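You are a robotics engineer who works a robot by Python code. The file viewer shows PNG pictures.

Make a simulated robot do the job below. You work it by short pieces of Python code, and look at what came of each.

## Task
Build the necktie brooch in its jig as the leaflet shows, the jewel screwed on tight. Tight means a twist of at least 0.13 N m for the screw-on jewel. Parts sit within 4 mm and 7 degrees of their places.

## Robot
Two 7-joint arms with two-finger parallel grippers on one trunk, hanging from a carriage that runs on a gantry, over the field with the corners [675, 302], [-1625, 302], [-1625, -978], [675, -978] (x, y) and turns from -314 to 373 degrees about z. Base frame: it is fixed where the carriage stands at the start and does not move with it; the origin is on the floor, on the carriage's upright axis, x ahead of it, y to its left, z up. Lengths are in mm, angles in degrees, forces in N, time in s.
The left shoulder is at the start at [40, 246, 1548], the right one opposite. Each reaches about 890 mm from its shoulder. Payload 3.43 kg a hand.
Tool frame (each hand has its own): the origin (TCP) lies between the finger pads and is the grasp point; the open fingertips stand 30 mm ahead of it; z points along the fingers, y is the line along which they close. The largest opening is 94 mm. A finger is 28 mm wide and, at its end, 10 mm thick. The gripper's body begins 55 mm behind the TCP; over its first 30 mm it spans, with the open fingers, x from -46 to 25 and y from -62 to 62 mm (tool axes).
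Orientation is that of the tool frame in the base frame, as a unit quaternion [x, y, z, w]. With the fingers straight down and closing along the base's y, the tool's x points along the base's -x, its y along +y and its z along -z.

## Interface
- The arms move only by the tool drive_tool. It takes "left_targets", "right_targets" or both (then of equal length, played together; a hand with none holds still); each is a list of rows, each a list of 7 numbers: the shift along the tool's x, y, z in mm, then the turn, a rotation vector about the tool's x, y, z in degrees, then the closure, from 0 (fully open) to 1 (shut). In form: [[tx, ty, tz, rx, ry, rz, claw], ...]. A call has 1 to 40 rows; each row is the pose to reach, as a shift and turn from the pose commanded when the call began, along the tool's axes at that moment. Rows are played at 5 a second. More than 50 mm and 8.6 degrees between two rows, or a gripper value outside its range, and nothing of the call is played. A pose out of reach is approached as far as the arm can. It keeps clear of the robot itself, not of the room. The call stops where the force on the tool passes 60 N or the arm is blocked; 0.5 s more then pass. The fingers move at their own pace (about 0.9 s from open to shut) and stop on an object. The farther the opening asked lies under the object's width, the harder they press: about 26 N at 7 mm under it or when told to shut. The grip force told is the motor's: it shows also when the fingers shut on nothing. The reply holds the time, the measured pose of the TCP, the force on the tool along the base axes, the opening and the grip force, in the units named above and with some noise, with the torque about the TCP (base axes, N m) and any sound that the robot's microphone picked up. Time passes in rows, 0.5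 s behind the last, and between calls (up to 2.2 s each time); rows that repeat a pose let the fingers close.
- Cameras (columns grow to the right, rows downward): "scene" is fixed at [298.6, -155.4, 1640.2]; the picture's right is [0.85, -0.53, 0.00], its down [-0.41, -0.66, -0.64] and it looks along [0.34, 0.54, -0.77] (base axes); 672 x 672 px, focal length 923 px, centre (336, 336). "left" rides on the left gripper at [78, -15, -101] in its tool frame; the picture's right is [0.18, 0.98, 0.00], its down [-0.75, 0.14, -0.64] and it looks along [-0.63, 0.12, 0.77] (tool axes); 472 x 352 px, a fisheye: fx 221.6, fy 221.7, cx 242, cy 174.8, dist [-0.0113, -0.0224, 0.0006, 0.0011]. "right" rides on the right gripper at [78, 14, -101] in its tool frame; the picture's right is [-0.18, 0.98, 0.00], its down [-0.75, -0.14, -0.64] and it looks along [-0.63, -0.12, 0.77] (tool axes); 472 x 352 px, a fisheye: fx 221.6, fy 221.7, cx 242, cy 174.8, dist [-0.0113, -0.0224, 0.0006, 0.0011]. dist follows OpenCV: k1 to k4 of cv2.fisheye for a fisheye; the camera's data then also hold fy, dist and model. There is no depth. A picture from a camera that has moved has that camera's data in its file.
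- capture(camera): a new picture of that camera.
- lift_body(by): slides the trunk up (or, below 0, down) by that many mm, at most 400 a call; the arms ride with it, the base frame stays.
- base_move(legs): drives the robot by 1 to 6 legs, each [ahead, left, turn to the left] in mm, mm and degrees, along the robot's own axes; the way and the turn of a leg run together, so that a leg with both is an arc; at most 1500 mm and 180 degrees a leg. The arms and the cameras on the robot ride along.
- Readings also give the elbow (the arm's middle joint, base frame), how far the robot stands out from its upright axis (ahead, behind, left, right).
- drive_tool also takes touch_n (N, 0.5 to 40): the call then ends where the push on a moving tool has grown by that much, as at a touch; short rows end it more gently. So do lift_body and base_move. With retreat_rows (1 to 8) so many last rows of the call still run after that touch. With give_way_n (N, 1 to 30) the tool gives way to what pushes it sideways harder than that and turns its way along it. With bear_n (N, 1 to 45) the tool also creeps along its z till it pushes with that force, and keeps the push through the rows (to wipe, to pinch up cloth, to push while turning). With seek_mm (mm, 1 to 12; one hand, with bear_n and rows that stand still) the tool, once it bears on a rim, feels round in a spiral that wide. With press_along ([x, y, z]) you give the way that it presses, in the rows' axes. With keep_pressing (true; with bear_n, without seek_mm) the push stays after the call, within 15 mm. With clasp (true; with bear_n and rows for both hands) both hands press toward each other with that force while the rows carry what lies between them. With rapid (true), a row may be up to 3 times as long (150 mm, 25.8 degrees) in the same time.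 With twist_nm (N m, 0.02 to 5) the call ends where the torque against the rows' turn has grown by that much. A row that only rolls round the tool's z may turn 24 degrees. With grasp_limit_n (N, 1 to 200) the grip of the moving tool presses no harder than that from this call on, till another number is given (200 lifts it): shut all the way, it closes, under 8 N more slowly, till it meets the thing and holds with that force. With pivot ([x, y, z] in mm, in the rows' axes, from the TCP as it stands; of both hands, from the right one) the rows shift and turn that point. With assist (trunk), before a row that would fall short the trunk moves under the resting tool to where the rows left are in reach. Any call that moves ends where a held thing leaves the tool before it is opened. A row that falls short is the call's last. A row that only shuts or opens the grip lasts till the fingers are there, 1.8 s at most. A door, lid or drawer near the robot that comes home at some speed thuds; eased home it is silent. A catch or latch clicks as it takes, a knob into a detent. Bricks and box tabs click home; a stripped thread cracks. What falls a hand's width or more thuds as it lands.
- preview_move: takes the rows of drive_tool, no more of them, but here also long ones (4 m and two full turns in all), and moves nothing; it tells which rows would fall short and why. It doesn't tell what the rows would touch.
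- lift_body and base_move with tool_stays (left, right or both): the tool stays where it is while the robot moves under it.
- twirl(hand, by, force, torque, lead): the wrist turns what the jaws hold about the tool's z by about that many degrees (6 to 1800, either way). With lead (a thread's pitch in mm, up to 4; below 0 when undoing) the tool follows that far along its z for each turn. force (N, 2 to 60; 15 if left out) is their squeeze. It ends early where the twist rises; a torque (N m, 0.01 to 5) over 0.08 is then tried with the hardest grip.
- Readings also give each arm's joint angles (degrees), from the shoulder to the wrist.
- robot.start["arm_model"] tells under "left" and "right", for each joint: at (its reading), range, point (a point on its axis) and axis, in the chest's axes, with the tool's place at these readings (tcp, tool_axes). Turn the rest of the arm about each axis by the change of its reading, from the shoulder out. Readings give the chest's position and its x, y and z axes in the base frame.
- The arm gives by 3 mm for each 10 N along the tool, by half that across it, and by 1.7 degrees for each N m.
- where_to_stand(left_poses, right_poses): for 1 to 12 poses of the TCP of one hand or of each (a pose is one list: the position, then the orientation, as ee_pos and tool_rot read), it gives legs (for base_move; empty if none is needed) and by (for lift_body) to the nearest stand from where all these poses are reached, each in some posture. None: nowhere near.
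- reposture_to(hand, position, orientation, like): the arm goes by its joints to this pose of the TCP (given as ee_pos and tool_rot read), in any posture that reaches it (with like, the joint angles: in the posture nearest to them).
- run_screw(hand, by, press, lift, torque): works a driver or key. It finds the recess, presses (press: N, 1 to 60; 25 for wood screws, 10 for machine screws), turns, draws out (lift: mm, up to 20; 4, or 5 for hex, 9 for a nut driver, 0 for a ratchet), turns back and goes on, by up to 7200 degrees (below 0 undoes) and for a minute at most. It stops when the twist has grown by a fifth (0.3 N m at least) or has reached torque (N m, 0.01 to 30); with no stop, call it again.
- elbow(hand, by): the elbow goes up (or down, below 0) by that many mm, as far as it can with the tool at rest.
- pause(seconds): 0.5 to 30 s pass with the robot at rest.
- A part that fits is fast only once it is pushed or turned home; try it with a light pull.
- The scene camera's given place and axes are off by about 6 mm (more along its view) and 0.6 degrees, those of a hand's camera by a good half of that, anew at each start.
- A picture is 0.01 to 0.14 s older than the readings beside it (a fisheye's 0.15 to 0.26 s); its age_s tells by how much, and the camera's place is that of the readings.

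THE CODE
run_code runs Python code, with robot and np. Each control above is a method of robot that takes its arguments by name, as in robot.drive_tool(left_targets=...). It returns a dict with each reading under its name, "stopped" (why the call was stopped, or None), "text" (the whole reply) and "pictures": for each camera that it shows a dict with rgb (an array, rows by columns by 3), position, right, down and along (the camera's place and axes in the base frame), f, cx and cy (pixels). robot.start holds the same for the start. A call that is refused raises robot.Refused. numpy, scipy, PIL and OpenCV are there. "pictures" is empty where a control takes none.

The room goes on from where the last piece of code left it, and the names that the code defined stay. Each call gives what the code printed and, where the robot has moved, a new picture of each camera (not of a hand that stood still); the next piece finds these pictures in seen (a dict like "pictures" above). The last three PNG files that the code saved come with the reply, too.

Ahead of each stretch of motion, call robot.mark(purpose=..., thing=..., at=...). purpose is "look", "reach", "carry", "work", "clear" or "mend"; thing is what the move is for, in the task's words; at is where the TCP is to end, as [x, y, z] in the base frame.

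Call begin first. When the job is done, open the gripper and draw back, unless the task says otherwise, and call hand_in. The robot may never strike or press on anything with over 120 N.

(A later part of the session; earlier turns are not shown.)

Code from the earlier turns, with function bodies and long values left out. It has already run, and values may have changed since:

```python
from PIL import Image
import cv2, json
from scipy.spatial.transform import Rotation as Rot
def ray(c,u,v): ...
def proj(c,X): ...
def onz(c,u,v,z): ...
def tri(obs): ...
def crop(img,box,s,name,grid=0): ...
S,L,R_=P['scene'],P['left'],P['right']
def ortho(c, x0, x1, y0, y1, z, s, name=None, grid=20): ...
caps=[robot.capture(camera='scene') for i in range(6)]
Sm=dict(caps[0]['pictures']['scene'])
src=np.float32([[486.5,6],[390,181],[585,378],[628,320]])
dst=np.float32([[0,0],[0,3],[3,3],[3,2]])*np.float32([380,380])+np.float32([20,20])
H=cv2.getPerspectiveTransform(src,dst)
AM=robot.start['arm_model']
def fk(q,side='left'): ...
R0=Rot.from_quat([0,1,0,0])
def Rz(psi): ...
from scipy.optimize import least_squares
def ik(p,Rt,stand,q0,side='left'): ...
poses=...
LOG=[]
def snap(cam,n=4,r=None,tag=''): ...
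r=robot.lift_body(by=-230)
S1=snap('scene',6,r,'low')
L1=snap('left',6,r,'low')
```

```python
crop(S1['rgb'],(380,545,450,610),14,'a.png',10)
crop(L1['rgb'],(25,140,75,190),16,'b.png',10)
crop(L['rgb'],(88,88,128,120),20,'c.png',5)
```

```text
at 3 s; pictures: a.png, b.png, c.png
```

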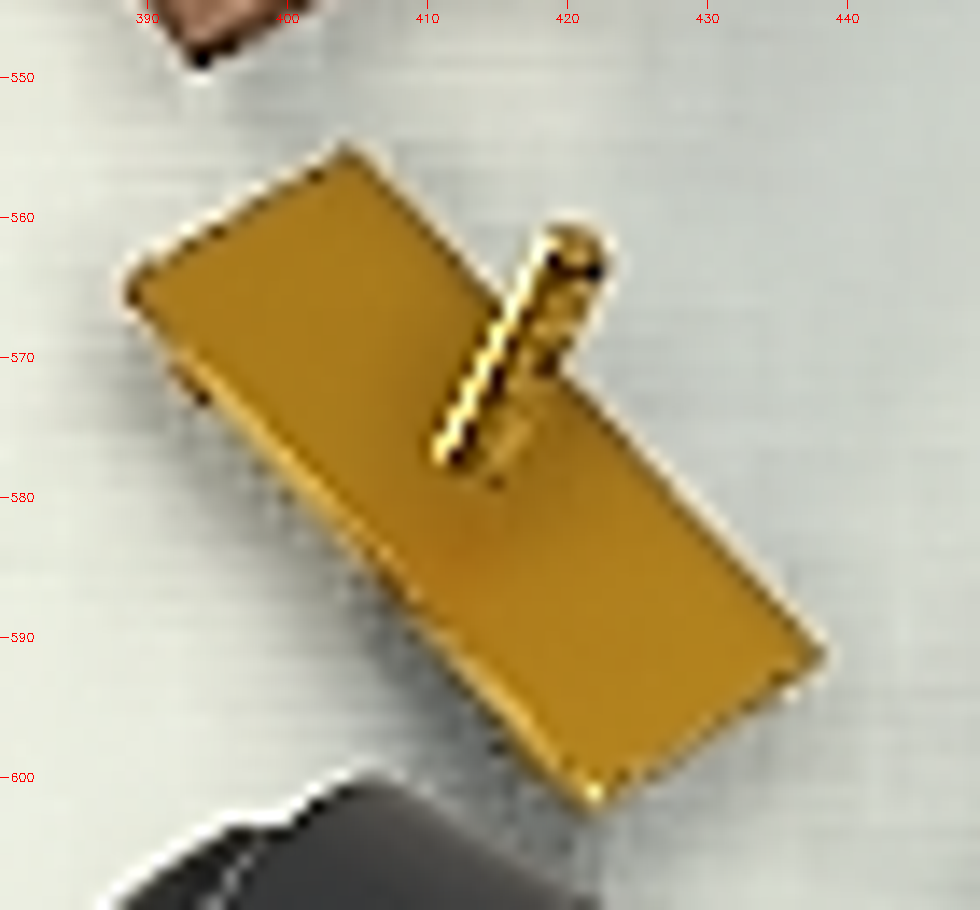

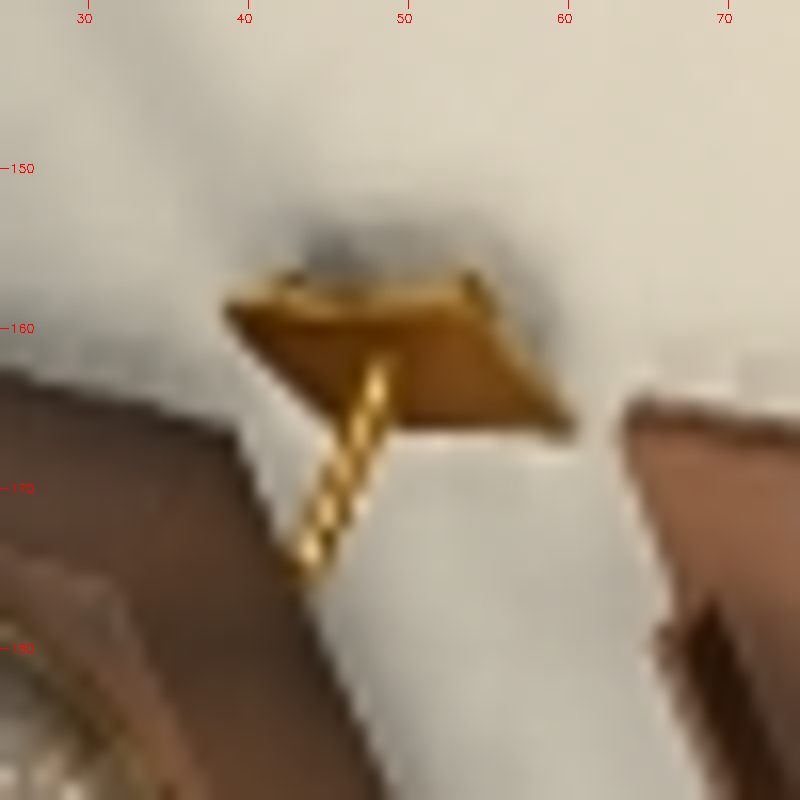

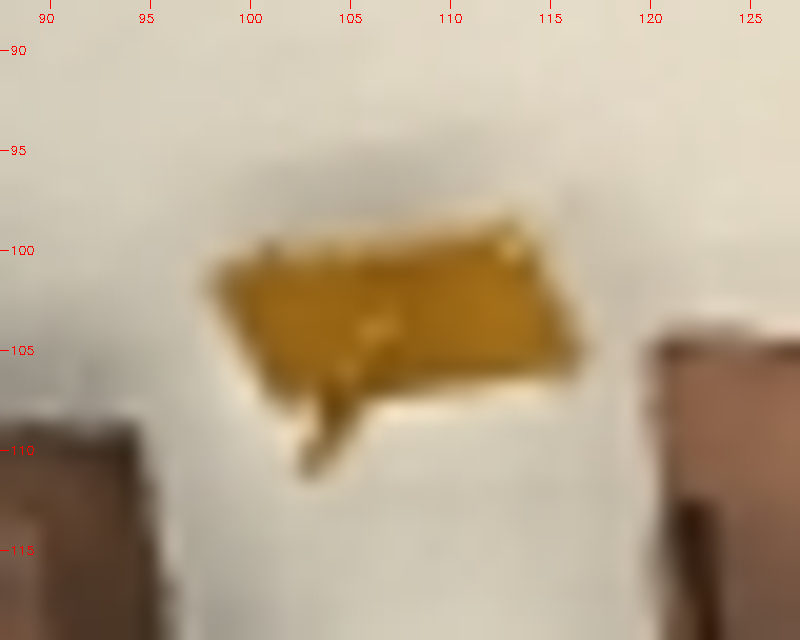

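```python
F={'base':[(S1,413.3,576),(L1,48.7,162.3)],'tip':[(S1,420.5,562.5),(L1,43.5,175)],
'c_near_+y':[(S1,388.3,565),(L1,53.5,158.8)],'c_near_-y':[(S1,422,601.5),(L1,38.3,158.8)],'c_far_+y':[(S1,404.6,555),(L1,60.3,166.8)]}
Q={}
for k,v in F.items(): 
    X,e=tri(v); Q[k]=X; print(k,X.round(1),e)
d=Q['tip']-Q['base'];print(d,np.linalg.norm(d),np.degrees(np.arccos(d[2]/np.linalg.norm(d))))
crop(S1['rgb'],(385,315,495,420),10,'a.png',10)
crop(S1['rgb'],(470,320,580,430),10,'b.png',10)
crop(S1['rgb'],(500,70,600,150),10,'c.png',10)
```

```text
base [571.5 143.1 780.2] [3.34, 3.34]
tip [579.1 143.3 803. ] [2.4, 2.4]
c_near_+y [557.2 165.4 783.1] [2.08, 2.08]
c_near_-y [563.9 116.6 782.9] [2.03, 2.03]
c_far_+y [579.3 168.2 776.1] [2.36, 2.36]
[ 7.65599236  0.26056439 22.84075214] 24.091120172445123 18.54063393385607
at 3 s; pictures: a.png, b.png, c.png
```

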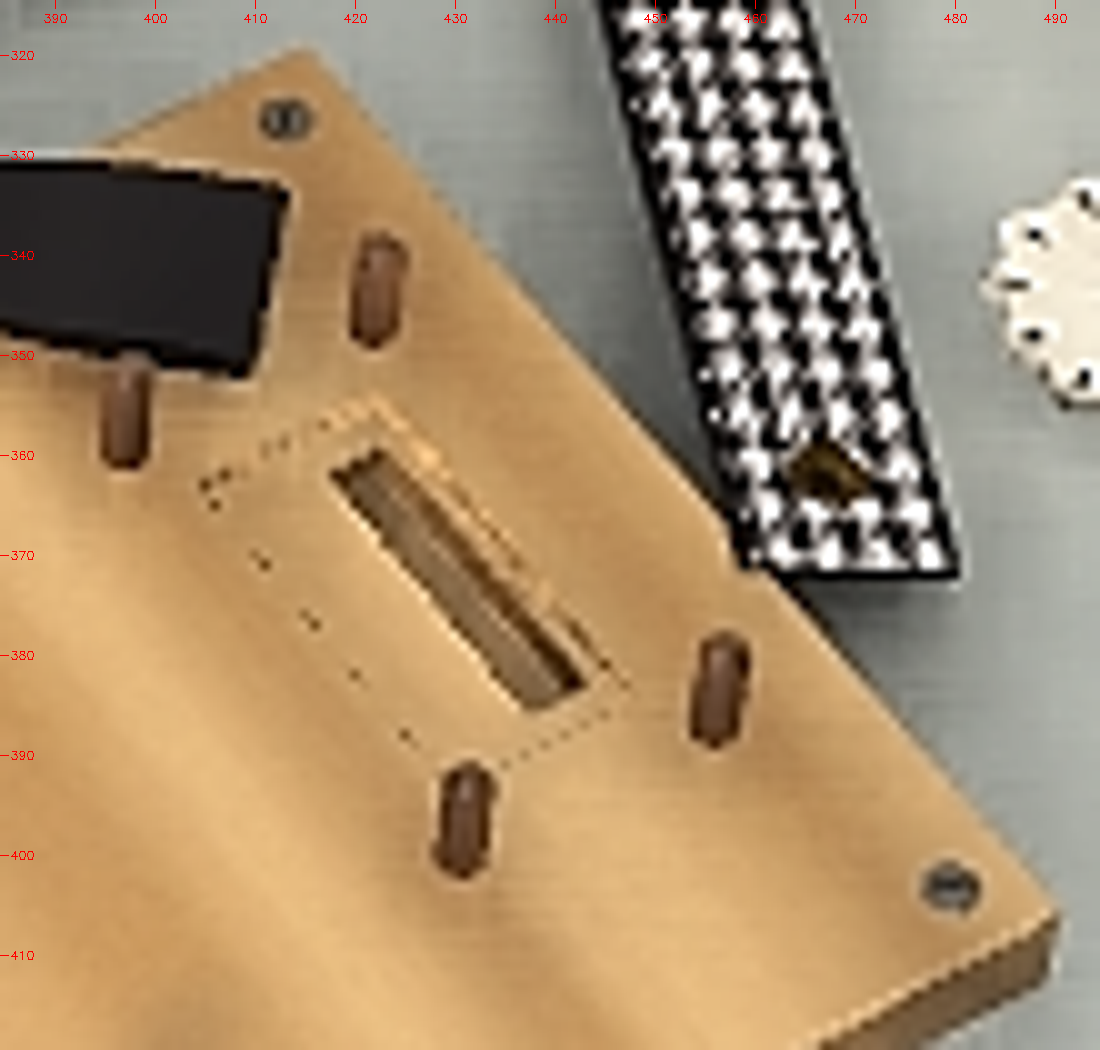

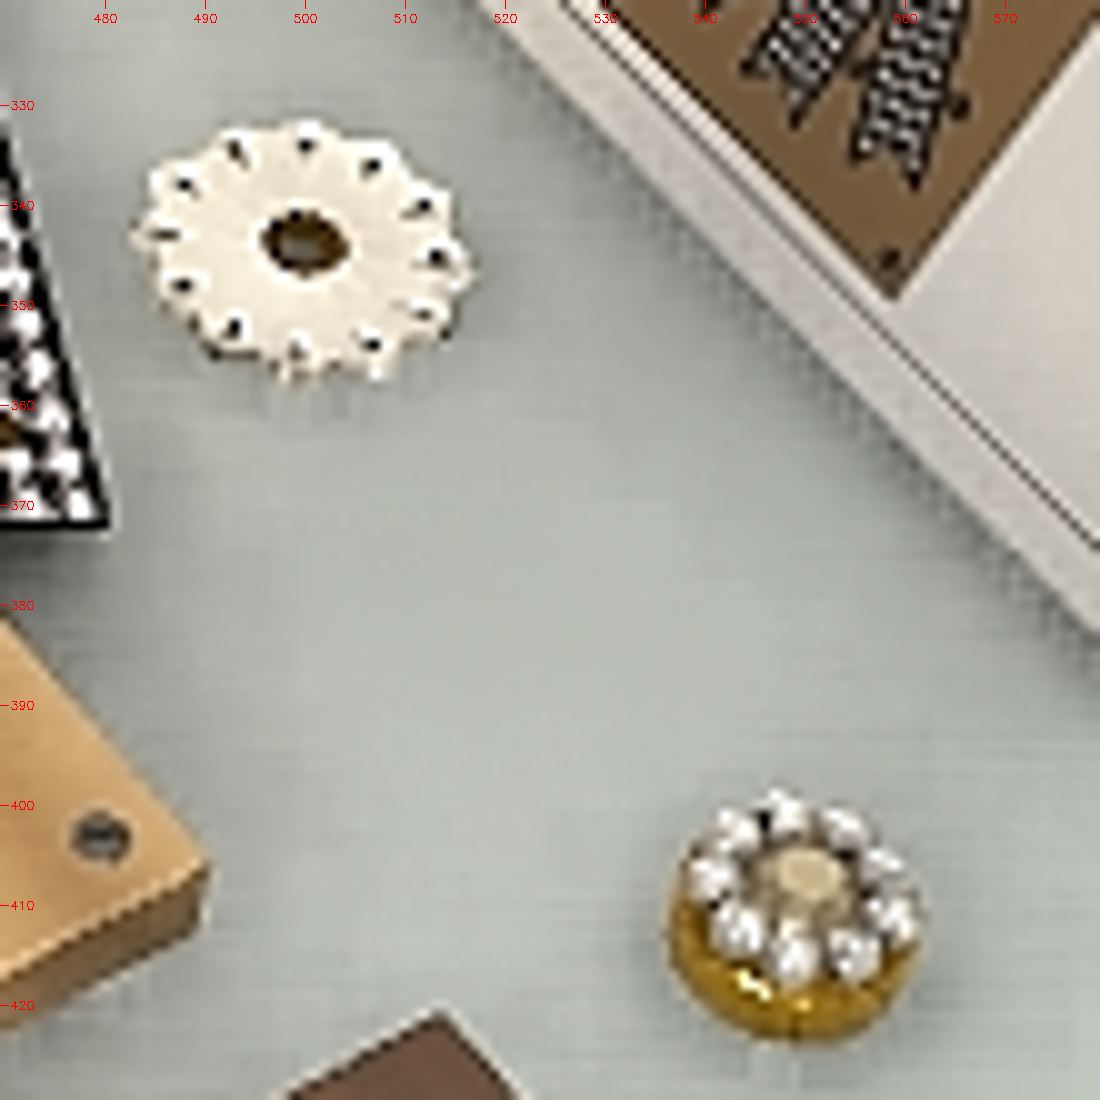

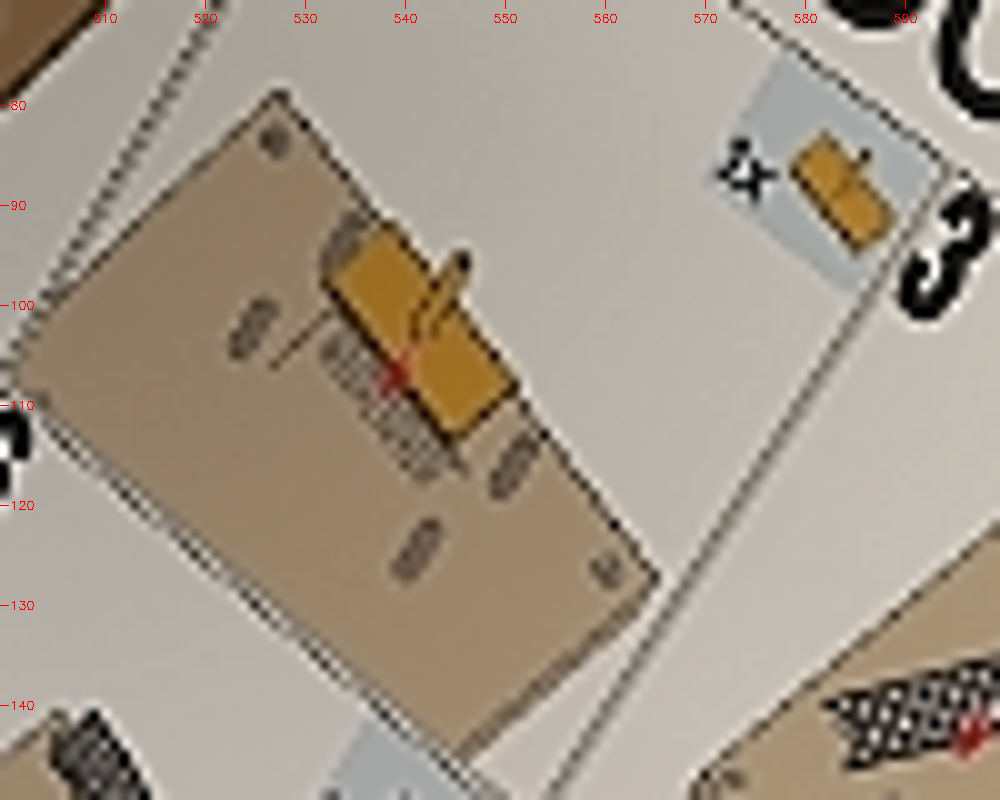

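```python
def Rt(psi,n=(0,0,1)):
    n=np.array(n,float);n/=np.linalg.norm(n)
    ax=np.cross([0,0,1],n);s=np.linalg.norm(ax)
    T=Rot.from_rotvec(ax/s*np.arcsin(s)) if s>1e-9 else Rot.identity()
    return T*Rz(psi)
def nrm(tilt,az): 
    t,a=np.radians([tilt,az]);return np.array([np.sin(t)*np.cos(a),np.sin(t)*np.sin(a),np.cos(t)])
n=nrm(18,8)
for stand in ([100,200,1319,-55],[120,200,1319,-45],[90,200,1319,-50]):
    print(stand)
    for h in (35,90):
        q,e,pts=ik(Q['base']+n*h,Rt(-82,n),stand,[20,20,0,80,0,-95,-60]);print(' plate',q.round(0),round(e,1),pts[3].round(0))
    for k,(p,psi) in poses.items():
      for dz in (0,60):
        q,e,pts=ik(np.array(p)+[0,0,dz],Rz(psi),stand,[20,20,0,80,0,-95,np.clip(psi,-160,160)])
        print(' ',k,q.round(0),round(e,1),end='')
      print()
```

```text
[100, 200, 1319, -55]
 plate [  -5.   -2.   22.  103.   30. -114.  -78.] 0.0 [323. 310. 979.]
 plate [  -1.  -11.   36.  111.   -0. -115.  -62.] 21.1 [299. 266. 983.]
  plate [-17.   4.   2. 113.  40. -97.  30.] 0.0  plate [ -18.    9.    1.  122.   33. -107.   40.] 0.0
  post [ -2.   5.  51.  95.  29. -99. -24.] 0.0  post [  -2.    6.   54.  104.   16. -108.  -14.] 0.0
  B [  9.  18.  57.  72.  35. -93.  25.] 0.0  B [   7.   17.   61.   84.    8. -103.   48.] 0.0
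  L [ -10.    1.   48.  104.   47. -101.  120.] 0.0  L [ -14.    4.   47.  113.   39. -111.  130.] 0.0
  C [ -1.   5.  32.  96.  29. -99. -51.] 0.0  C [  -1.    7.   34.  105.   19. -109.  -42.] 0.0
  R [   6.   -9.   73.  105.  -45. -101. -132.] 0.0  R [   8.  -10.   71.  114.  -32. -110. -144.] 0.0
  A [   9.  -11.  102.  110.  -42. -100. -110.] 0.0  A [  12.  -10.  102.  119.  -32. -110. -121.] 0.0
  M [   9.   -9.   82.  105.  -54. -103. -153.] 0.0  M [  16.  -10.   84.  115.  -48. -113. -164.] 0.0
  hb [ -1.  12.  79.  85.  29. -97.   2.] 0.0  hb [  -1.   12.   83.   94.   10. -106.   18.] 0.0
  bb [ -3.   3.  63.  97.  24. -99. -75.] 0.0  bb [  -3.    4.   66.  105.   13. -108.  -66.] 0.0
  ros [ 16.  20.  51.  64.  40. -89. -38.] 0.0  ros [  11.   19.   54.   78.    9. -100.  -10.] 0.0
  jew [ 16.  15.  38.  70.  36. -92. -21.] 0.0  jew [  13.   15.   42.   82.    9. -102.    2.] 0.0
[120, 200, 1319, -45]
 plate [  -2.   -2.    9.  100.   29. -113.  -74.] 0.0 [333. 329. 979.]
 plate [   0.  -10.   22.  108.   -0. -115.  -58.] 18.3 [310. 290. 984.]
  plate [-12.   7. -11. 109.  34. -97.  38.] 0.0  plate [ -11.   10.  -11.  118.   28. -107.   46.] 0.0
  post [ -0.   5.  35.  95.  29. -99. -19.] 0.0  post [  -1.    7.   37.  104.   18. -109.  -10.] 0.0
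  B [ 13.  15.  42.  73.  33. -93.  30.] 0.0  B [  11.   15.   46.   85.    9. -103.   51.] 0.0
  L [ -10.    4.   32.  104.   48. -101.  125.] 0.0  L [ -13.    8.   31.  113.   41. -111.  135.] 0.0
  C [  3.   5.  18.  94.  29. -99. -46.] 0.0  C [   3.    7.   19.  102.   20. -108.  -38.] 0.0
  R [   1.   -9.   54.  105.  -38. -100. -130.] 0.0  R [  -1.   -8.   47.  115.  -15. -109. -146.] 0.0
  A [   5.  -16.   85.  113.  -39. -100. -106.] 0.0  A [ -14.   -9.   57.  122.   23. -109. -138.] 0.0
  M [   5.  -11.   64.  106.  -50. -103. -150.] 0.0  M [   8.  -13.   62.  115.  -37. -112. -162.] 0.0
  hb [  1.   9.  65.  89.  25. -98.  10.] 0.0  hb [   1.   10.   69.   98.    9. -107.   23.] 0.0
  bb [ -3.   4.  47.  98.  28. -99. -72.] 0.0  bb [  -3.    5.   49.  106.   18. -109.  -63.] 0.0
  ros [ 20.  15.  37.  64.  40. -89. -34.] 0.0  ros [  16.   16.   39.   78.   11. -100.   -8.] 0.0
  jew [ 21.  11.  24.  67.  36. -91. -18.] 0.0  jew [  18.   12.   26.   80.   14. -101.    3.] 0.0
[90, 200, 1319, -50]
 plate [  -1.   -1.   18.   99.   27. -114.  -76.] 0.0 [321. 310. 980.]
 plate [   2.   -9.   30.  106.   -0. -115.  -61.] 20.0 [303. 273. 983.]
  plate [-13.   5.  -2. 109.  36. -98.  32.] 0.0  plate [ -13.    9.   -2.  118.   29. -107.   41.] 0.0
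  post [  2.   7.  44.  92.  27. -99. -21.] 0.0  post [   1.    8.   46.  101.   14. -108.  -10.] 0.0
  B [ 15.  19.  49.  67.  38. -91.  24.] 0.0  B [  12.   19.   53.   80.    8. -102.   50.] 0.0
  L [  -8.    4.   40.  101.   46. -101.  122.] 0.0  L [ -11.    8.   40.  110.   39. -111.  132.] 0.0
  C [  4.   6.  26.  91.  27. -99. -49.] 0.0  C [   4.    8.   28.  100.   17. -108.  -40.] 0.0
  R [   5.   -6.   64.  102.  -43. -101. -129.] 0.0  R [   6.   -7.   61.  111.  -27. -110. -143.] 0.0
  A [   7.  -11.   91.  109.  -39. -100. -107.] 0.0  A [   2.  -11.   81.  119.  -11. -109. -125.] 0.0
  M [   8.   -7.   72.  102.  -52. -103. -150.] 0.0  M [  13.   -9.   73.  111.  -44. -113. -161.] 0.0
  hb [  1.  14.  71.  83.  28. -97.   6.] 0.0  hb [   1.   13.   75.   92.    8. -106.   22.] 0.0
  bb [ -0.   5.  56.  94.  23. -99. -71.] 0.0  bb [  -0.    6.   58.  102.   12. -108.  -63.] 0.0
  ros [ 23.  20.  44.  57.  43. -86. -40.] 0.0  ros [ 16.  20.  44.  72.  17. -99. -15.] 0.0
  jew [ 23.  14.  32.  62.  40. -89. -24.] 0.0  jew [  19.   16.   34.   76.   12. -100.    1.] 0.0
at 3 s; pictures: none, as the robot has not moved
```

```python
robot.mark(purpose='reach',thing='pin plate of the brooch',at=[715,154,893])
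r=robot.base_move(legs=[[-4,228,-50]])
print(r['text'])
L2=snap('left',6,r,'stand')
```

```text
clock: 6.3
left_ee_pos: [717.0, 138.3, 892.1]
left_tool_rot: [0.433, 0.901, 0.0, 0.0]
left_ft_force: [0.6, -0.3, -0.3]
left_torque: [0.02, -0.06, 0.01]
left_opening: 94.2
left_grasp_force: 0.1
left_joint angles: [8.2, 16.6, 9.2, 95.7, 42.4, -112.2, -52.1]
left_elbow: [435.0, 327.5, 1002.2]
right_ee_pos: [390.4, -153.9, 816.7]
right_tool_rot: [0.434, 0.901, 0.0, 0.0]
right_ft_force: [-0.5, -0.3, -0.4]
right_torque: [-0.01, 0.02, 0.02]
right_opening: 93.9
right_grasp_force: 0.0
right_joint angles: [15.5, -9.0, -31.9, 77.4, 7.5, -95.3, 25.5]
right_elbow: [50.5, -31.4, 1006.9]
trunk travel left (down, up): [-551.0, 230.0]
robot x, y, heading: [91.6, 199.4, -51.5]
stands out: [515.0, 94.0, 511.0, 312.0]
chest position: [91.8, 199.9, 1317.1]
chest axes: [[0.6242, -0.7813, 0.0], [0.7813, 0.6242, 0.0001], [-0.0001, -0.0001, 1.0]]
at 6 s; pictures: scene, right, left
```

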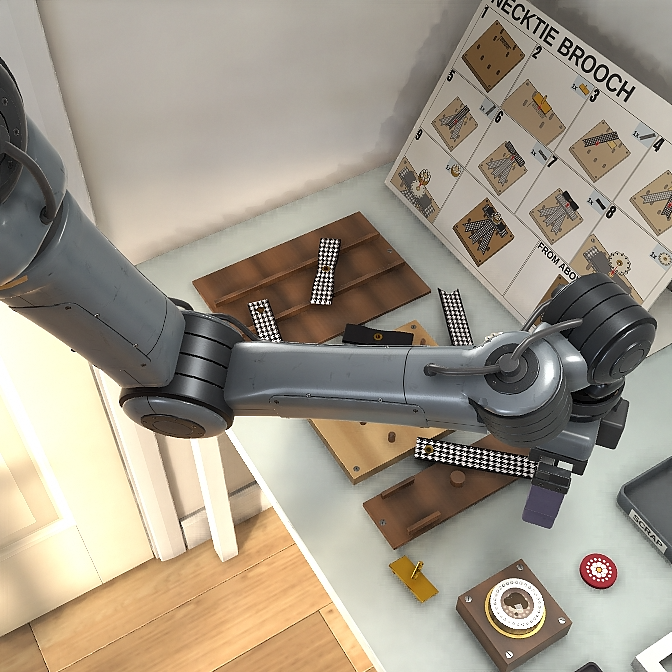

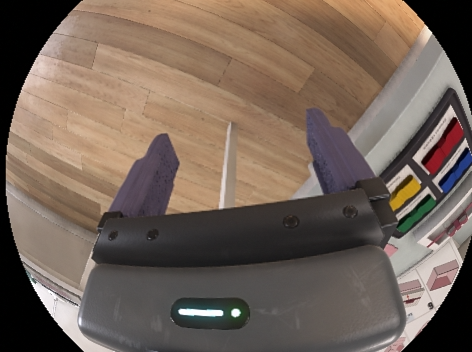

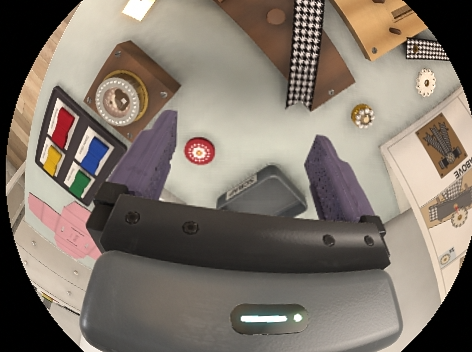

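```python
from scipy.interpolate import PchipInterpolator
CMD={'p':np.array(r['left_ee_pos'],float),'psi':-51.35,'n':np.array([0,0,1.]),'c':0.0}
def clo(w): return float(np.clip(1-w/94,0,1))
def path(wps,vmax=38,wmax=8.0,nmin=2,hold=0):
    # wps: list of (p,psi,n,closure); None keeps the value before
    K=[np.r_[CMD['p'],CMD['psi'],CMD['n'][:2],CMD['c']]]
    for p,psi,n,c in wps:
        k=K[-1].copy()
        if p is not None:k[:3]=p
        if psi is not None:k[3]=psi
        if n is not None:k[4:6]=(np.array(n)/np.linalg.norm(n))[:2]
        if c is not None:k[6]=c
        K.append(k)
    K=np.array(K)
    def cost(D): return np.maximum(np.maximum(np.linalg.norm(D[:,:3],axis=1)/vmax,np.sqrt(D[:,3]**2+(np.degrees(np.linalg.norm(D[:,4:6],axis=1))*1.06)**2)/wmax),1e-6)
    s=np.r_[0,np.cumsum(np.sqrt(cost(np.diff(K,axis=0))))]
    f=PchipInterpolator(s,K); ss=np.linspace(0,s[-1],600); KK=f(ss)
    a=np.r_[0,np.cumsum(cost(np.diff(KK,axis=0)))]
    N=nmin
    while True:
        w=np.minimum(1,np.minimum(np.arange(N)+0.7,np.arange(N)[::-1]+0.5)/2.0)
        if a[-1]*w.max()/w.sum()<=1: break
        N+=1
    t=np.cumsum(w)/w.sum()*a[-1]
    ks=f(np.interp(t,a,ss)); ks[-1]=K[-1]
    ks=list(ks)+[K[-1]]*hold
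    return ks
def kn(k): return np.array([k[4],k[5],np.sqrt(1-k[4]**2-k[5]**2)])
def rows_of(ks):
    Rc=Rt(CMD['psi'],CMD['n'])
    return [[*map(float,Rc.inv().apply(k[:3]-CMD['p'])),*map(float,(Rc.inv()*Rt(k[3],kn(k))).as_rotvec(degrees=True)),float(np.clip(k[6],0,1))] for k in ks]
HIST=[]
def report(r):
    p=np.array(r['left_ee_pos']);Rm=Rot.from_quat(r['left_tool_rot'])
    e=(Rm*Rt(CMD['psi'],CMD['n']).inv()).as_rotvec(degrees=True)
    HIST.append((CMD['p'].copy(),CMD['psi'],CMD['n'].copy(),p,e))
    print('t',r['clock'],'stop',r['stopped'],'| pos',p,'err',(p-CMD['p']).round(1),e.round(2),'| F',r['left_ft_force'],'T',r['left_torque'],'open',r['left_opening'],'grip',r['left_grasp_force'],'q',np.round(r['left_joint angles']))
    extra=[l for l in r['text'].split('\n') if not l.startswith(('clock','left_','right_','trunk','robot x','stands','chest'))]
    if extra: print(extra)
def play(ks,**kw):
    global r
    r=robot.drive_tool(left_targets=rows_of(ks),**kw)
    k=ks[-1]
    CMD.update(p=k[:3].copy(),psi=k[3],n=kn(k),c=k[6])
    report(r)
    if r['stopped']: print('STOPPED: CMD must be resynced')
    return r
def go(wps,vmax=38,wmax=8.0,nmin=2,hold=0,**kw): return play(path(wps,vmax,wmax,nmin,hold),**kw)
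def prev(wps,**k):
    ks=path(wps,**k); x=robot.preview_move(left_targets=rows_of(ks)); print(len(ks),x['text']); return x
n=nrm(14,8)
x=prev([(Q['base']+[18,2,78],-82,nrm(8,8),clo(30)),(Q['base']+n*36,-82,n,None)])
n=nrm(18,8)
x=prev([(Q['base']+n*75,-82,n,clo(30)),(Q['base']+n*36,-82,n,None)])
print(x.keys())
crop(L2['rgb'],(80,90,400,240),4,'a.png',10)
```

```text
8 every row is in reach
8 left hand would fall short: row 3, 4, 5, 6 (row 3: joint 6 at its end (1 is at the shoulder); short by 7.0 mm and 2.0 degrees; another posture of the arm reaches the last pose; with assist the robot looks for a place from which the rows are in reach)
dict_keys(['stopped', 'text', 'left hand would fall short', 'pictures'])
at 6 s; pictures: scene, a.png
```

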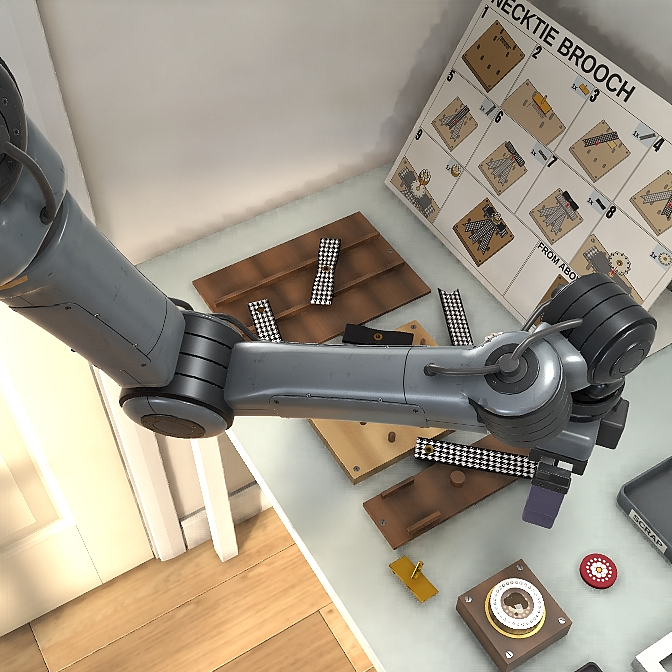

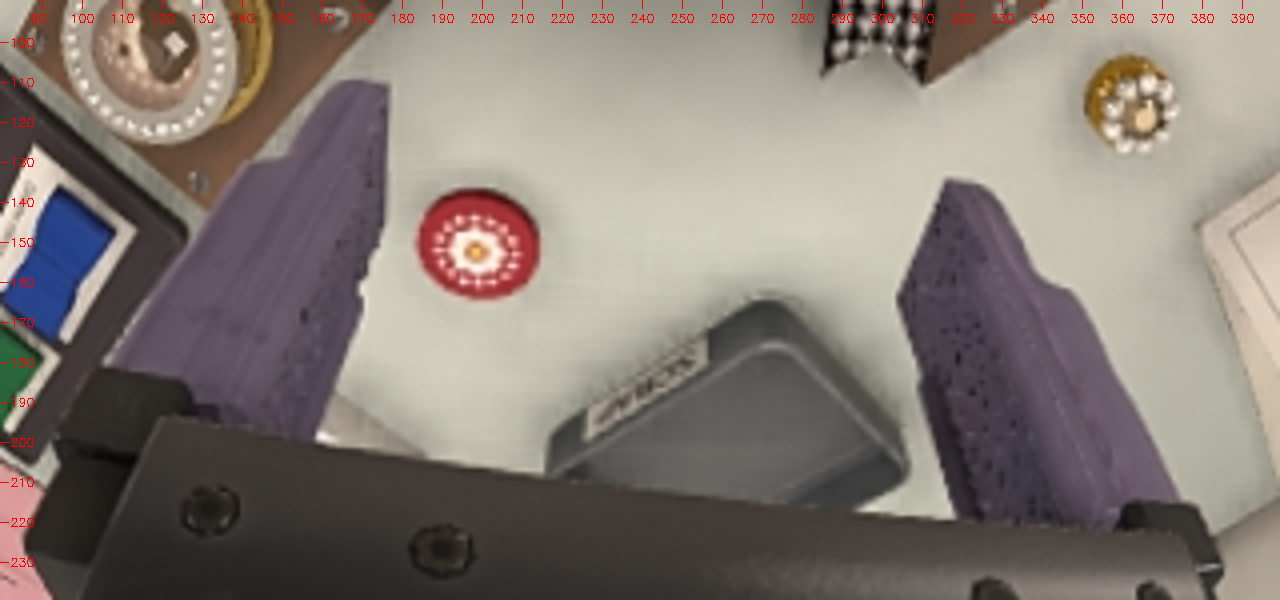

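```python
robot.mark(purpose='reach',thing='pin plate of the brooch',at=[582,144,814])
go([(Q['base']+[16,2,70],-82,nrm(9,8),clo(36))],hold=1)
L3=snap('left',6,r,'plate_hover')
def toolcam(c):
    rr=c['r'];Rm=Rot.from_quat(rr['left_tool_rot']);p=np.array(rr['left_ee_pos'])
    t=dict(c);t['position']=Rm.inv().apply(c['position']-p)
    for k in('right','down','along'):t[k]=Rm.inv().apply(c[k])
    return t
for c in (L1,L2,L3):
    t=toolcam(c);print(t['position'].round(2),t['right'].round(4),t['down'].round(4),t['along'].round(4))
t=toolcam(L2);print(proj(t,[[14,47,30],[-14,47,30],[14,-47,30],[-14,-47,30]]))
crop(L3['rgb'],(180,80,310,200),8,'a.png',10)
```

```text
t 7.8 stop None | pos [585.  142.7 851.4] err [-2.5 -2.4  1.2] [-0.17 -0.06  0.15] | F [-0.8, -0.6, 0.3] T [-0.02, 0.0, -0.02] open 35.7 grip 0.2 q [  -6.    5.   10.  109.   35. -114.  -73.]
["left joints allow a turn about the tool's z of: [120.0, -20.0]"]
[  77.77  -15.56 -100.23] [0.1862 0.9825 0.0018] [-0.753   0.1438 -0.642 ] [-0.6311  0.1182  0.7666]
[  77.82  -15.47 -101.7 ] [ 1.834e-01  9.831e-01 -4.000e-04] [-0.7536  0.1404 -0.6423] [-0.6312  0.1181  0.7666]
[ 77.57 -12.71 -99.07] [ 1.831e-01  9.830e-01 -6.000e-04] [-0.7543  0.1401 -0.6415] [-0.6305  0.118   0.7672]
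[[312.57158143 135.37390376]
 [299.8800195  166.17935988]
 [177.10326762 112.65676972]
 [176.09777407 147.51009286]]
at 8 s; pictures: scene, left, a.png
```

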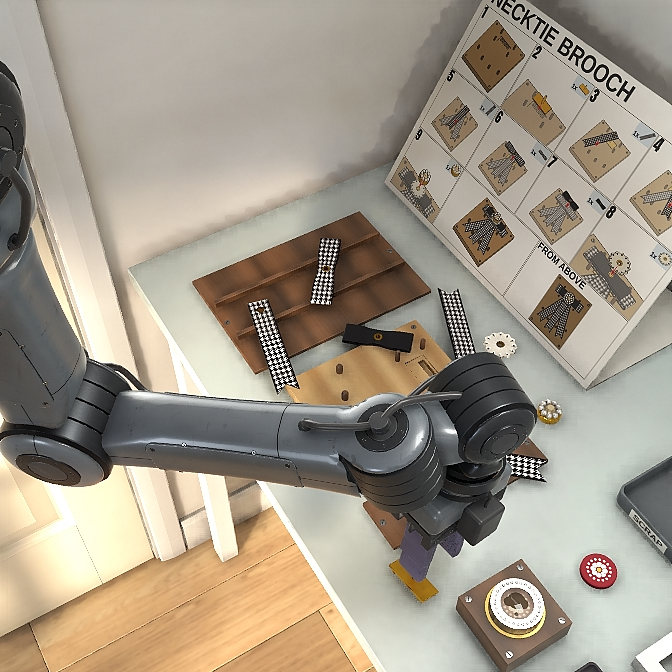

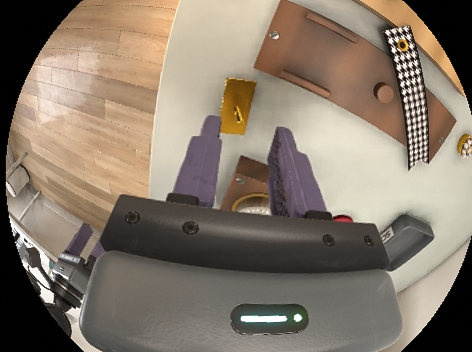

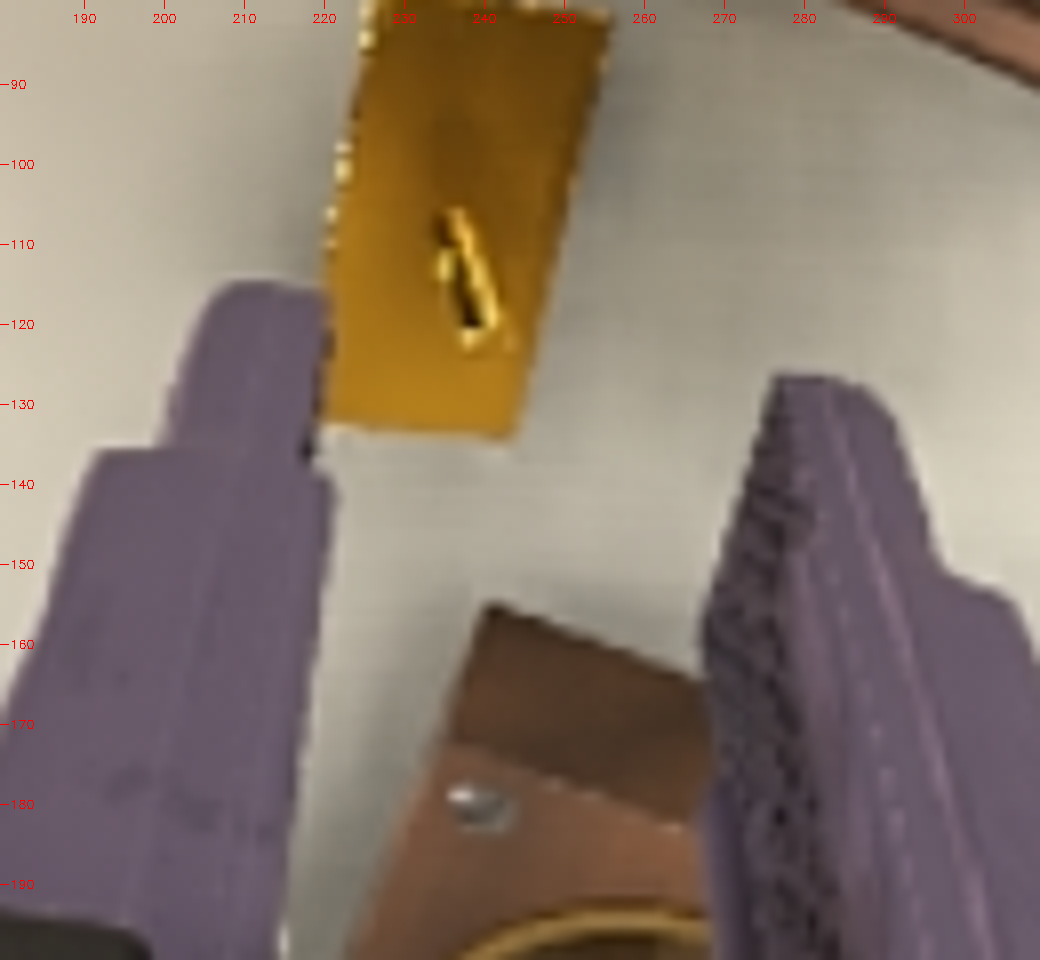

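```python
print(r['pictures'].keys())
for c in (r['pictures'].get('left'),seen['left'],L3):
    if c is not None: print(c['position'],c['along'],c['right'])
for i in range(4):
    x=robot.capture(camera='left');c=x['pictures']['left'];print(c['position'],c['along'],c['right'],x['text'],x['taken'],np.abs(c['rgb'].astype(int)-L3['rgb']).mean())
```

```text
dict_keys([])
[576.8 220.2 951. ] [ 0.0868 -0.6269 -0.7743] [ 0.9354  0.3185 -0.1531]
[576.8 220.2 951. ] [ 0.0868 -0.6269 -0.7743] [ 0.9354  0.3185 -0.1531]
[576.8 220.2 951. ] [ 0.0868 -0.6269 -0.7743] [ 0.9354  0.3185 -0.1531] taken  5.241804298279404
[576.8 220.2 951. ] [ 0.0868 -0.6269 -0.7743] [ 0.9354  0.3185 -0.1531] taken  1.6721237801746276
[576.8 220.2 951. ] [ 0.0868 -0.6269 -0.7743] [ 0.9354  0.3185 -0.1531] taken  5.897019051746276
[576.8 220.2 951. ] [ 0.0868 -0.6269 -0.7743] [ 0.9354  0.3185 -0.1531] taken  4.34449032164869
at 8 s; pictures: none, as the robot has not moved
```

```python
CT=np.array([77.7,-14.5,-100.6])
a_=np.radians(-10.6); e_=np.radians(39.93)
CR=np.array([[-np.sin(a_),np.cos(a_),0],[-np.cos(e_)*np.cos(a_),-np.cos(e_)*np.sin(a_),-np.sin(e_)],[-np.sin(e_)*np.cos(a_),-np.sin(e_)*np.sin(a_),np.cos(e_)]]).T
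print(CR.T)
def toolpose(c):
    Rc=Rot.from_matrix(np.stack([c['right'],c['down'],c['along']],1))
    Rm=Rc*Rot.from_matrix(CR).inv()
    return c['position']-Rm.apply(CT),Rm
def perr(c):
    p,Rm=toolpose(c);print('  cam-derived',p.round(2),'err',(p-CMD['p']).round(2),(Rm*Rt(CMD['psi'],CMD['n']).inv()).as_rotvec(degrees=True).round(2))
perr(L3)
for i in range(2):
    r=robot.pause(seconds=0.5);report(r);perr(robot.capture(camera='left')['pictures']['left'])
print(toolpose(L)[0],toolpose(L1)[0],toolpose(L2)[0])
```

```text
[[ 0.18395135  0.98293535  0.        ]
 [-0.75374351  0.14105926 -0.64185123]
 [-0.63089826  0.1180694   0.76682918]]
  cam-derived [586.5  142.83 849.57] err [-0.96 -2.24 -0.59] [-0.14 -0.09  0.1 ]
t 8.3 stop None | pos [585.2 142.7 851.4] err [-2.3 -2.4  1.2] [-0.17 -0.06  0.15] | F [-0.3, -0.6, -0.3] T [-0.04, 0.0, 0.01] open 35.7 grip 0.1 q [  -6.    5.   10.  109.   35. -114.  -73.]
  cam-derived [586.72 142.79 849.43] err [-0.75 -2.28 -0.74] [-0.11 -0.03  0.19]
t 8.8 stop None | pos [585.3 142.6 851.4] err [-2.2 -2.5  1.2] [-0.17 -0.06  0.15] | F [-0.2, -0.3, -0.6] T [0.02, 0.0, -0.03] open 35.7 grip 0.0 q [  -6.    5.   10.  109.   35. -114.  -73.]
  cam-derived [586.86 142.71 849.52] err [-0.61 -2.37 -0.65] [-0.11 -0.04  0.2 ]
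[ 438.60414634  448.69891535 1121.30304629] [436.95500502 448.35329771 892.55020776] [716.20088513 137.75688987 893.23771514]
at 9 s; pictures: scene
```

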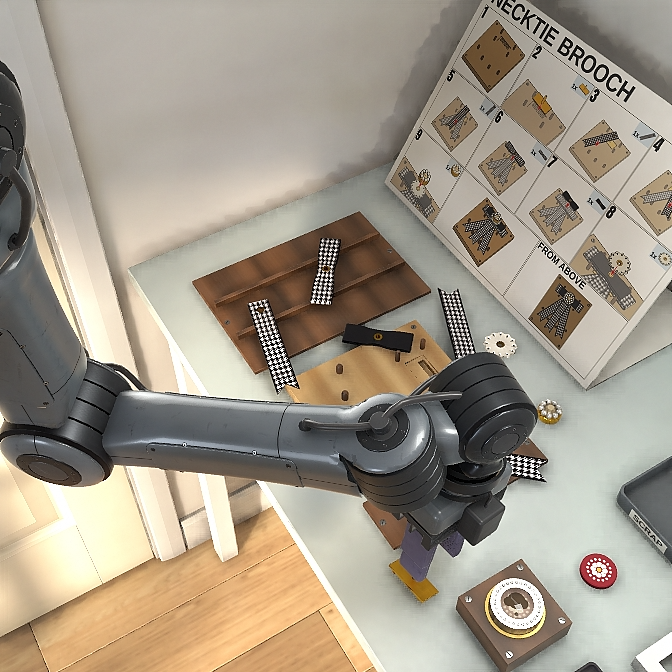

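```python
FS={'j_nr':(356,468,786),'j_fl':(413,326.4,786),'j_fr':(479.5,403.2,786),'r_n':(226.5,322,777),'r_f':(389,250.5,777),'s_n':(382.5,523,777),'s_f':(526,442,777),
    'd1':(521,563.5,797),'d2':(467,598,797),'d3':(509,655,797),'d4':(562,621,797),'ros':(500,343.7,776),'jew':(550.3,407,792),'red':(599.5,570,782),
    'eC':(429,450,788),'eA':(261,310,789),'eB':(467,362,788),'eH':(325.6,268,789),'eK':(377.6,336,789)}
PT={k:onz(S1,*v) for k,v in FS.items()}
def patch(c,X,h=9,s=6):
    return ortho(c,X[0]-h,X[0]+h+1e-6,X[1]-h,X[1]+h+1e-6,X[2],s,None,0)
def sheet(cams,names,name,h=16,s=3,cent=None):
    rows=[]
    for ck,c in cams.items():
        row=[]
        for k in names:
            X=PT[k] if cent is None or (ck,k) not in cent else onz(c,*cent[(ck,k)],PT[k][2])
            a=patch(c,X,h,s).copy();cv2.putText(a,ck+' '+k,(1,10),0,0.35,(255,0,0),1)
            if cent is None or (ck,k) in cent: cv2.circle(a,(int(h*s*16-8),int(h*s*16-8)),int(6*s*16),(0,255,0),1,cv2.LINE_AA,4)
            row.append(a)
        rows.append(np.hstack(row))
    Image.fromarray(np.vstack(rows)).save(name)
CAMS={'S':S1,'L0':L,'L1':L1,'L2':L2,'L3':L3}
sheet(CAMS,list(FS)[:10],'a.png',16,4);sheet(CAMS,list(FS)[10:],'b.png',16,4)
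```

```text
at 9 s; pictures: a.png, b.png
```

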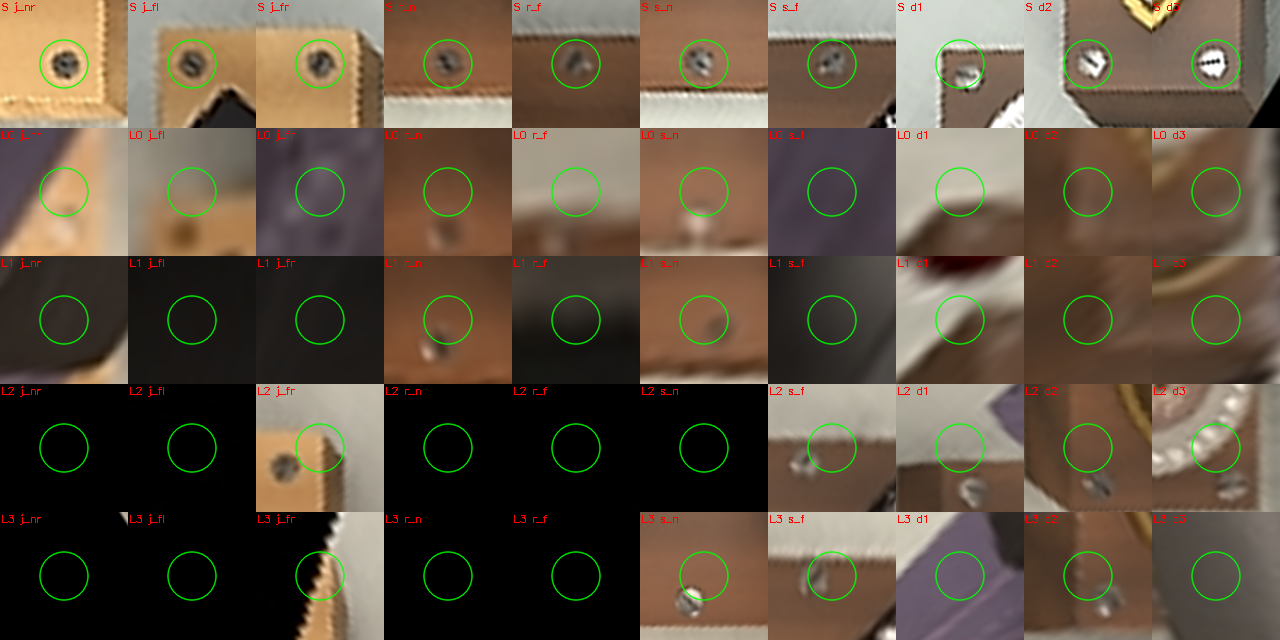

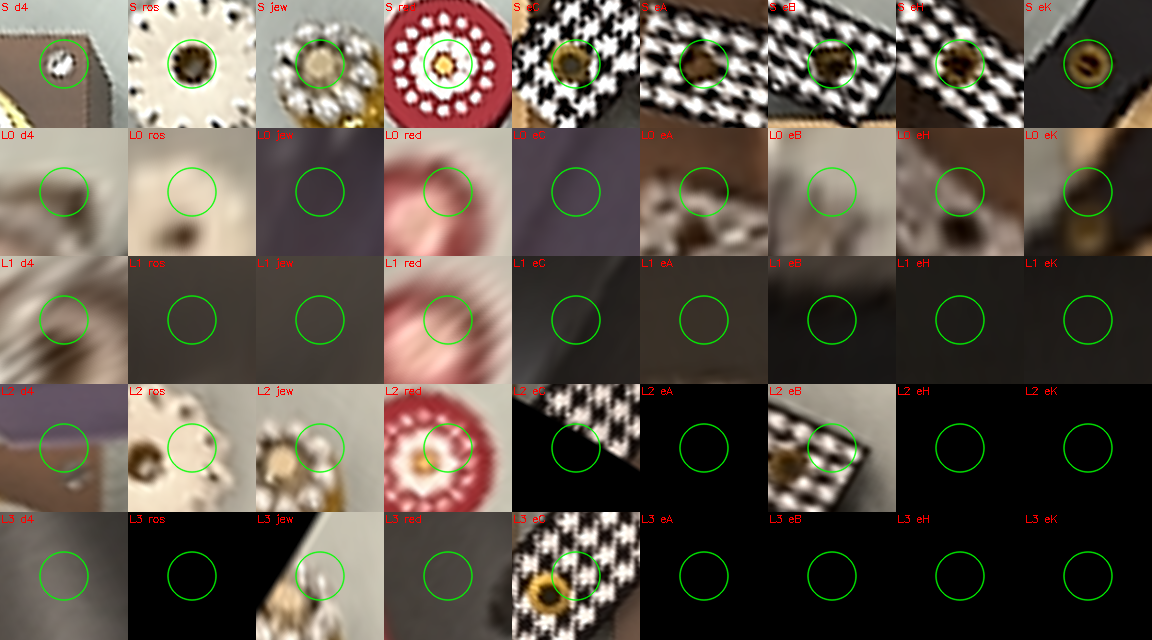

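```python
OBS={}
def addobs(cams,names,picks,h=16,s=4):
    ck=list(cams);W=2*h*s
    for u,v in picks:
        i,j=int(v//W),int(u//W);k=names[j]
        X=PT[k]+np.array([-(v-i*W-W/2)/s,-(u-j*W-W/2)/s,0])
        OBS[(ck[i],k)]=proj(cams[ck[i]],X)
addobs(CAMS,list(FS)[:10],[(66,65),(192,65),(320,64),(449,63),(578,64),(700,63),(832,62),(965,76),(1092,63),(1212,63),(64,231),(184,234),(445,234),(558,241),(697,226),(436,348),(718,328),(285,468),(805,463),(972,490),(1098,486),(1233,486),(689,601),(813,581),(1108,602)])
addobs(CAMS,list(FS)[10:],[(61,64),(191,65),(320,64),(444,65),(571,65),(703,66),(831,63),(960,66),(1088,65),(180,236),(693,235),(963,233),(1088,233),(78,479),(146,464),(281,464),(424,462),(786,467),(548,594)])
# plate
PT['pb']=Q['base'];PT['pt']=Q['tip']
OBS[('S','pb')]=np.array([413.3,576]);OBS[('L1','pb')]=np.array([48.7,162.3]);OBS[('L3','pb')]=np.array([235.7,107.7])
OBS[('S','pt')]=np.array([420.5,562.5]);OBS[('L1','pt')]=np.array([43.5,175]);OBS[('L3','pt')]=np.array([240.3,122.5])
PT['pc1']=Q['c_near_+y'];PT['pc2']=Q['c_far_+y'];PT['pc3']=Q['c_far_+y']+[7,-49,0]
OBS[('S','pc1')]=np.array([388.3,565]);OBS[('L1','pc1')]=np.array([53.5,158.8])
OBS[('S','pc2')]=np.array([404.6,555]);OBS[('L1','pc2')]=np.array([60.3,166.8]);OBS[('L3','pc2')]=np.array([256,81.3])
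OBS[('S','pc3')]=np.array([438.6,591.3]);OBS[('L3','pc3')]=np.array([244,134.4])
TOOLOBS=[([14,47,30],[315.6,134.3]),([-14,47,30],[303.7,164.3]),([14,-47,30],[176.7,110.5]),([14,17.85,30],[276.2,126.2]),([-14,17.85,30],[267,158.5])]
PLANES=[['j_nr','j_fl','j_fr'],['r_n','r_f','s_n','s_f'],['d1','d2','d3','d4']]
def mkcam(base,p,Rm):
    c=dict(base);M=Rm.as_matrix();c.update(position=p,right=M[:,0],down=M[:,1],along=M[:,2]);return c
def camR(c): return Rot.from_matrix(np.stack([c['right'],c['down'],c['along']],1))
CAL={'s':np.zeros(6),'m':np.zeros(6),'d':{}}
def fixS(c,s=None):
    s=CAL['s'] if s is None else s
    return mkcam(c,S['position']+s[:3],Rot.from_rotvec(s[3:],degrees=True)*camR(S))
def TC(c=None,m=None):
    m=CAL['m'] if m is None else m
    return mkcam(L if c is None else c,CT+m[:3],Rot.from_rotvec(m[3:],degrees=True)*Rot.from_matrix(CR))
def fixL(c,m=None,d=np.zeros(6),tp=None):
    p,Rm=toolpose(c) if tp is None else tp
    p=p+d[:3];Rm=Rot.from_rotvec(d[3:],degrees=True)*Rm;t=TC(c,m)
    return mkcam(c,p+Rm.apply(t['position']),Rm*camR(t))
def bundle(sp=0.3,sr=0.06,useee=False,verbose=True):
    names=sorted({k for _,k in OBS});hc=[k for k in CAMS if not k.startswith('S') and any(a==k for a,_ in OBS)]
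    tps={k:((np.array(CAMS[k]['r']['left_ee_pos']),Rot.from_quat(CAMS[k]['r']['left_tool_rot'])) if useee else toolpose(CAMS[k])) for k in hc}
    x0=np.r_[CAL['s'],CAL['m'],np.zeros(6*len(hc)),np.ravel([PT[k] for k in names])]
    by={}
    for (ck,k),uv in OBS.items(): by.setdefault(ck,[]).append((names.index(k),uv,k))
    def f(x,show=False):
        s,m=x[:6],x[6:12];D=x[12:12+6*len(hc)].reshape(-1,6);X=x[12+6*len(hc):].reshape(-1,3)
        res=[s/np.array([5,5,5,.5,.5,.5]),m/np.array([2.5,2.5,2.5,.3,.3,.3]),(D/np.array([sp]*3+[sr]*3)).ravel(),((X-x0[12+6*len(hc):].reshape(-1,3))/50).ravel()]
        for ck,o in by.items():
            c=fixS(S,s) if ck.startswith('S') else fixL(CAMS[ck],m,D[hc.index(ck)],tps[ck])
            e=proj(c,X[[i for i,_,_ in o]])-np.array([uv for _,uv,_ in o]);res.append(e.ravel()/0.35)
            if show: print(ck,'rms',np.sqrt((e**2).mean()).round(2),'' if ck.startswith('S') else D[hc.index(ck)].round(2),[(k,ee.round(1)) for (_,_,k),ee in zip(o,e) if np.abs(ee).max()>0.8])
        e=proj(TC(None,m),np.array([a for a,_ in TOOLOBS]))-np.array([b for _,b in TOOLOBS]);res.append(e.ravel()/2.0)
        if show: print('tips',e.round(1).tolist())
        for pl in PLANES:
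            z=np.array([X[names.index(k),2] for k in pl if k in names]);res.append((z-z.mean())/0.1)
        return np.concatenate(res)
    so=least_squares(f,x0,loss='soft_l1',f_scale=2.0,x_scale='jac');x=so.x
    print('cost',round(so.cost,1))
    if verbose: f(x,True)
    print('scene',x[:6].round(2),'mount',x[6:12].round(2))
    sd=np.sqrt(np.diag(np.linalg.inv(so.jac.T@so.jac)));print('sd mount',sd[6:12].round(2))
    CAL.update(s=x[:6],m=x[6:12],d=dict(zip(hc,x[12:12+6*len(hc)].reshape(-1,6))))
    for k,X in zip(names,x[12+6*len(hc):].reshape(-1,3)):PT[k]=X
L['r']={k:v for k,v in robot.start.items() if k!='pictures'}
bundle(useee=True);bundle()
for k,v in PT.items():print(k,v.round(1))
```

```text
cost 39.1
S rms 0.16  []
L0 rms 0.21 [ 0.07  0.13  0.09  0.01 -0.03  0.06] []
L1 rms 0.4 [-0.02 -0.03 -0.02 -0.02  0.    0.01] [('pb', array([-0.1,  1. ]))]
L2 rms 0.28 [-1.13 -0.01  0.04  0.01  0.04 -0.05] [('d2', array([-1.1, -0.2]))]
L3 rms 0.25 [ 0.87 -0.08 -0.13 -0.01 -0.03  0.  ] []
tips [[-2.4, 0.1], [-3.3, 0.7], [1.9, 0.6], [-2.0, -0.0], [-2.8, 0.4]]
scene [-0.66 -1.12  2.61  0.13  0.08  0.75] mount [ 0.26 -1.46 -2.02  0.15 -0.33 -0.17]
sd mount [0.71 0.72 1.23 0.11 0.11 0.13]
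cost 29.1
S rms 0.15  []
L0 rms 0.21 [-0.01  0.01  0.11 -0.01 -0.02  0.02] []
L1 rms 0.38 [ 0.05  0.08 -0.05  0.01  0.    0.02] [('pb', array([-0. ,  0.9]))]
L2 rms 0.21 [-0.54  0.06 -0.39  0.01  0.03 -0.05] []
L3 rms 0.23 [ 0.48 -0.16  0.29 -0.01 -0.03  0.01] []
tips [[-1.5, -0.3], [-2.5, 0.5], [1.5, 0.3], [-1.4, -0.5], [-2.2, 0.3]]
scene [-3.23 -1.88  0.37  0.16 -0.1   0.61] mount [-0.46 -1.78 -0.7  -0.04 -0.39 -0.05]
sd mount [0.66 0.69 1.15 0.11 0.11 0.12]
j_nr [582.8 277.  793.7]
j_fl [746.2 409.7 793.7]
j_fr [746.9 277.7 793.7]
r_n [560.9 539.1 784.5]
r_f [797.7 539.6 784.5]
s_n [575.2 213.  784.5]
s_f [764.4 213.7 784.5]
d1 [655.6  93.8 807.9]
d2 [592.7  93.3 807.9]
d3 [593.   30.8 807.9]
d4 [654.7  30.4 807.9]
ros [824.9 340.  784.4]
jew [813.4 233.5 791.1]
red [730.3  57.1 786.2]
eC [662.8 257.4 793. ]
eA [601.  525.5 796.8]
eB [765.4 328.  801.5]
eH [701.1 540.  803.1]
eK [698.7 415.2 799.6]
pb [568.  146.5 785.8]
pt [575.5 146.5 808. ]
pc1 [553.3 168.5 788. ]
pc2 [575.4 171.9 780.8]
pc3 [582.5 122.4 780.1]
at 9 s; pictures: none, as the robot has not moved
```

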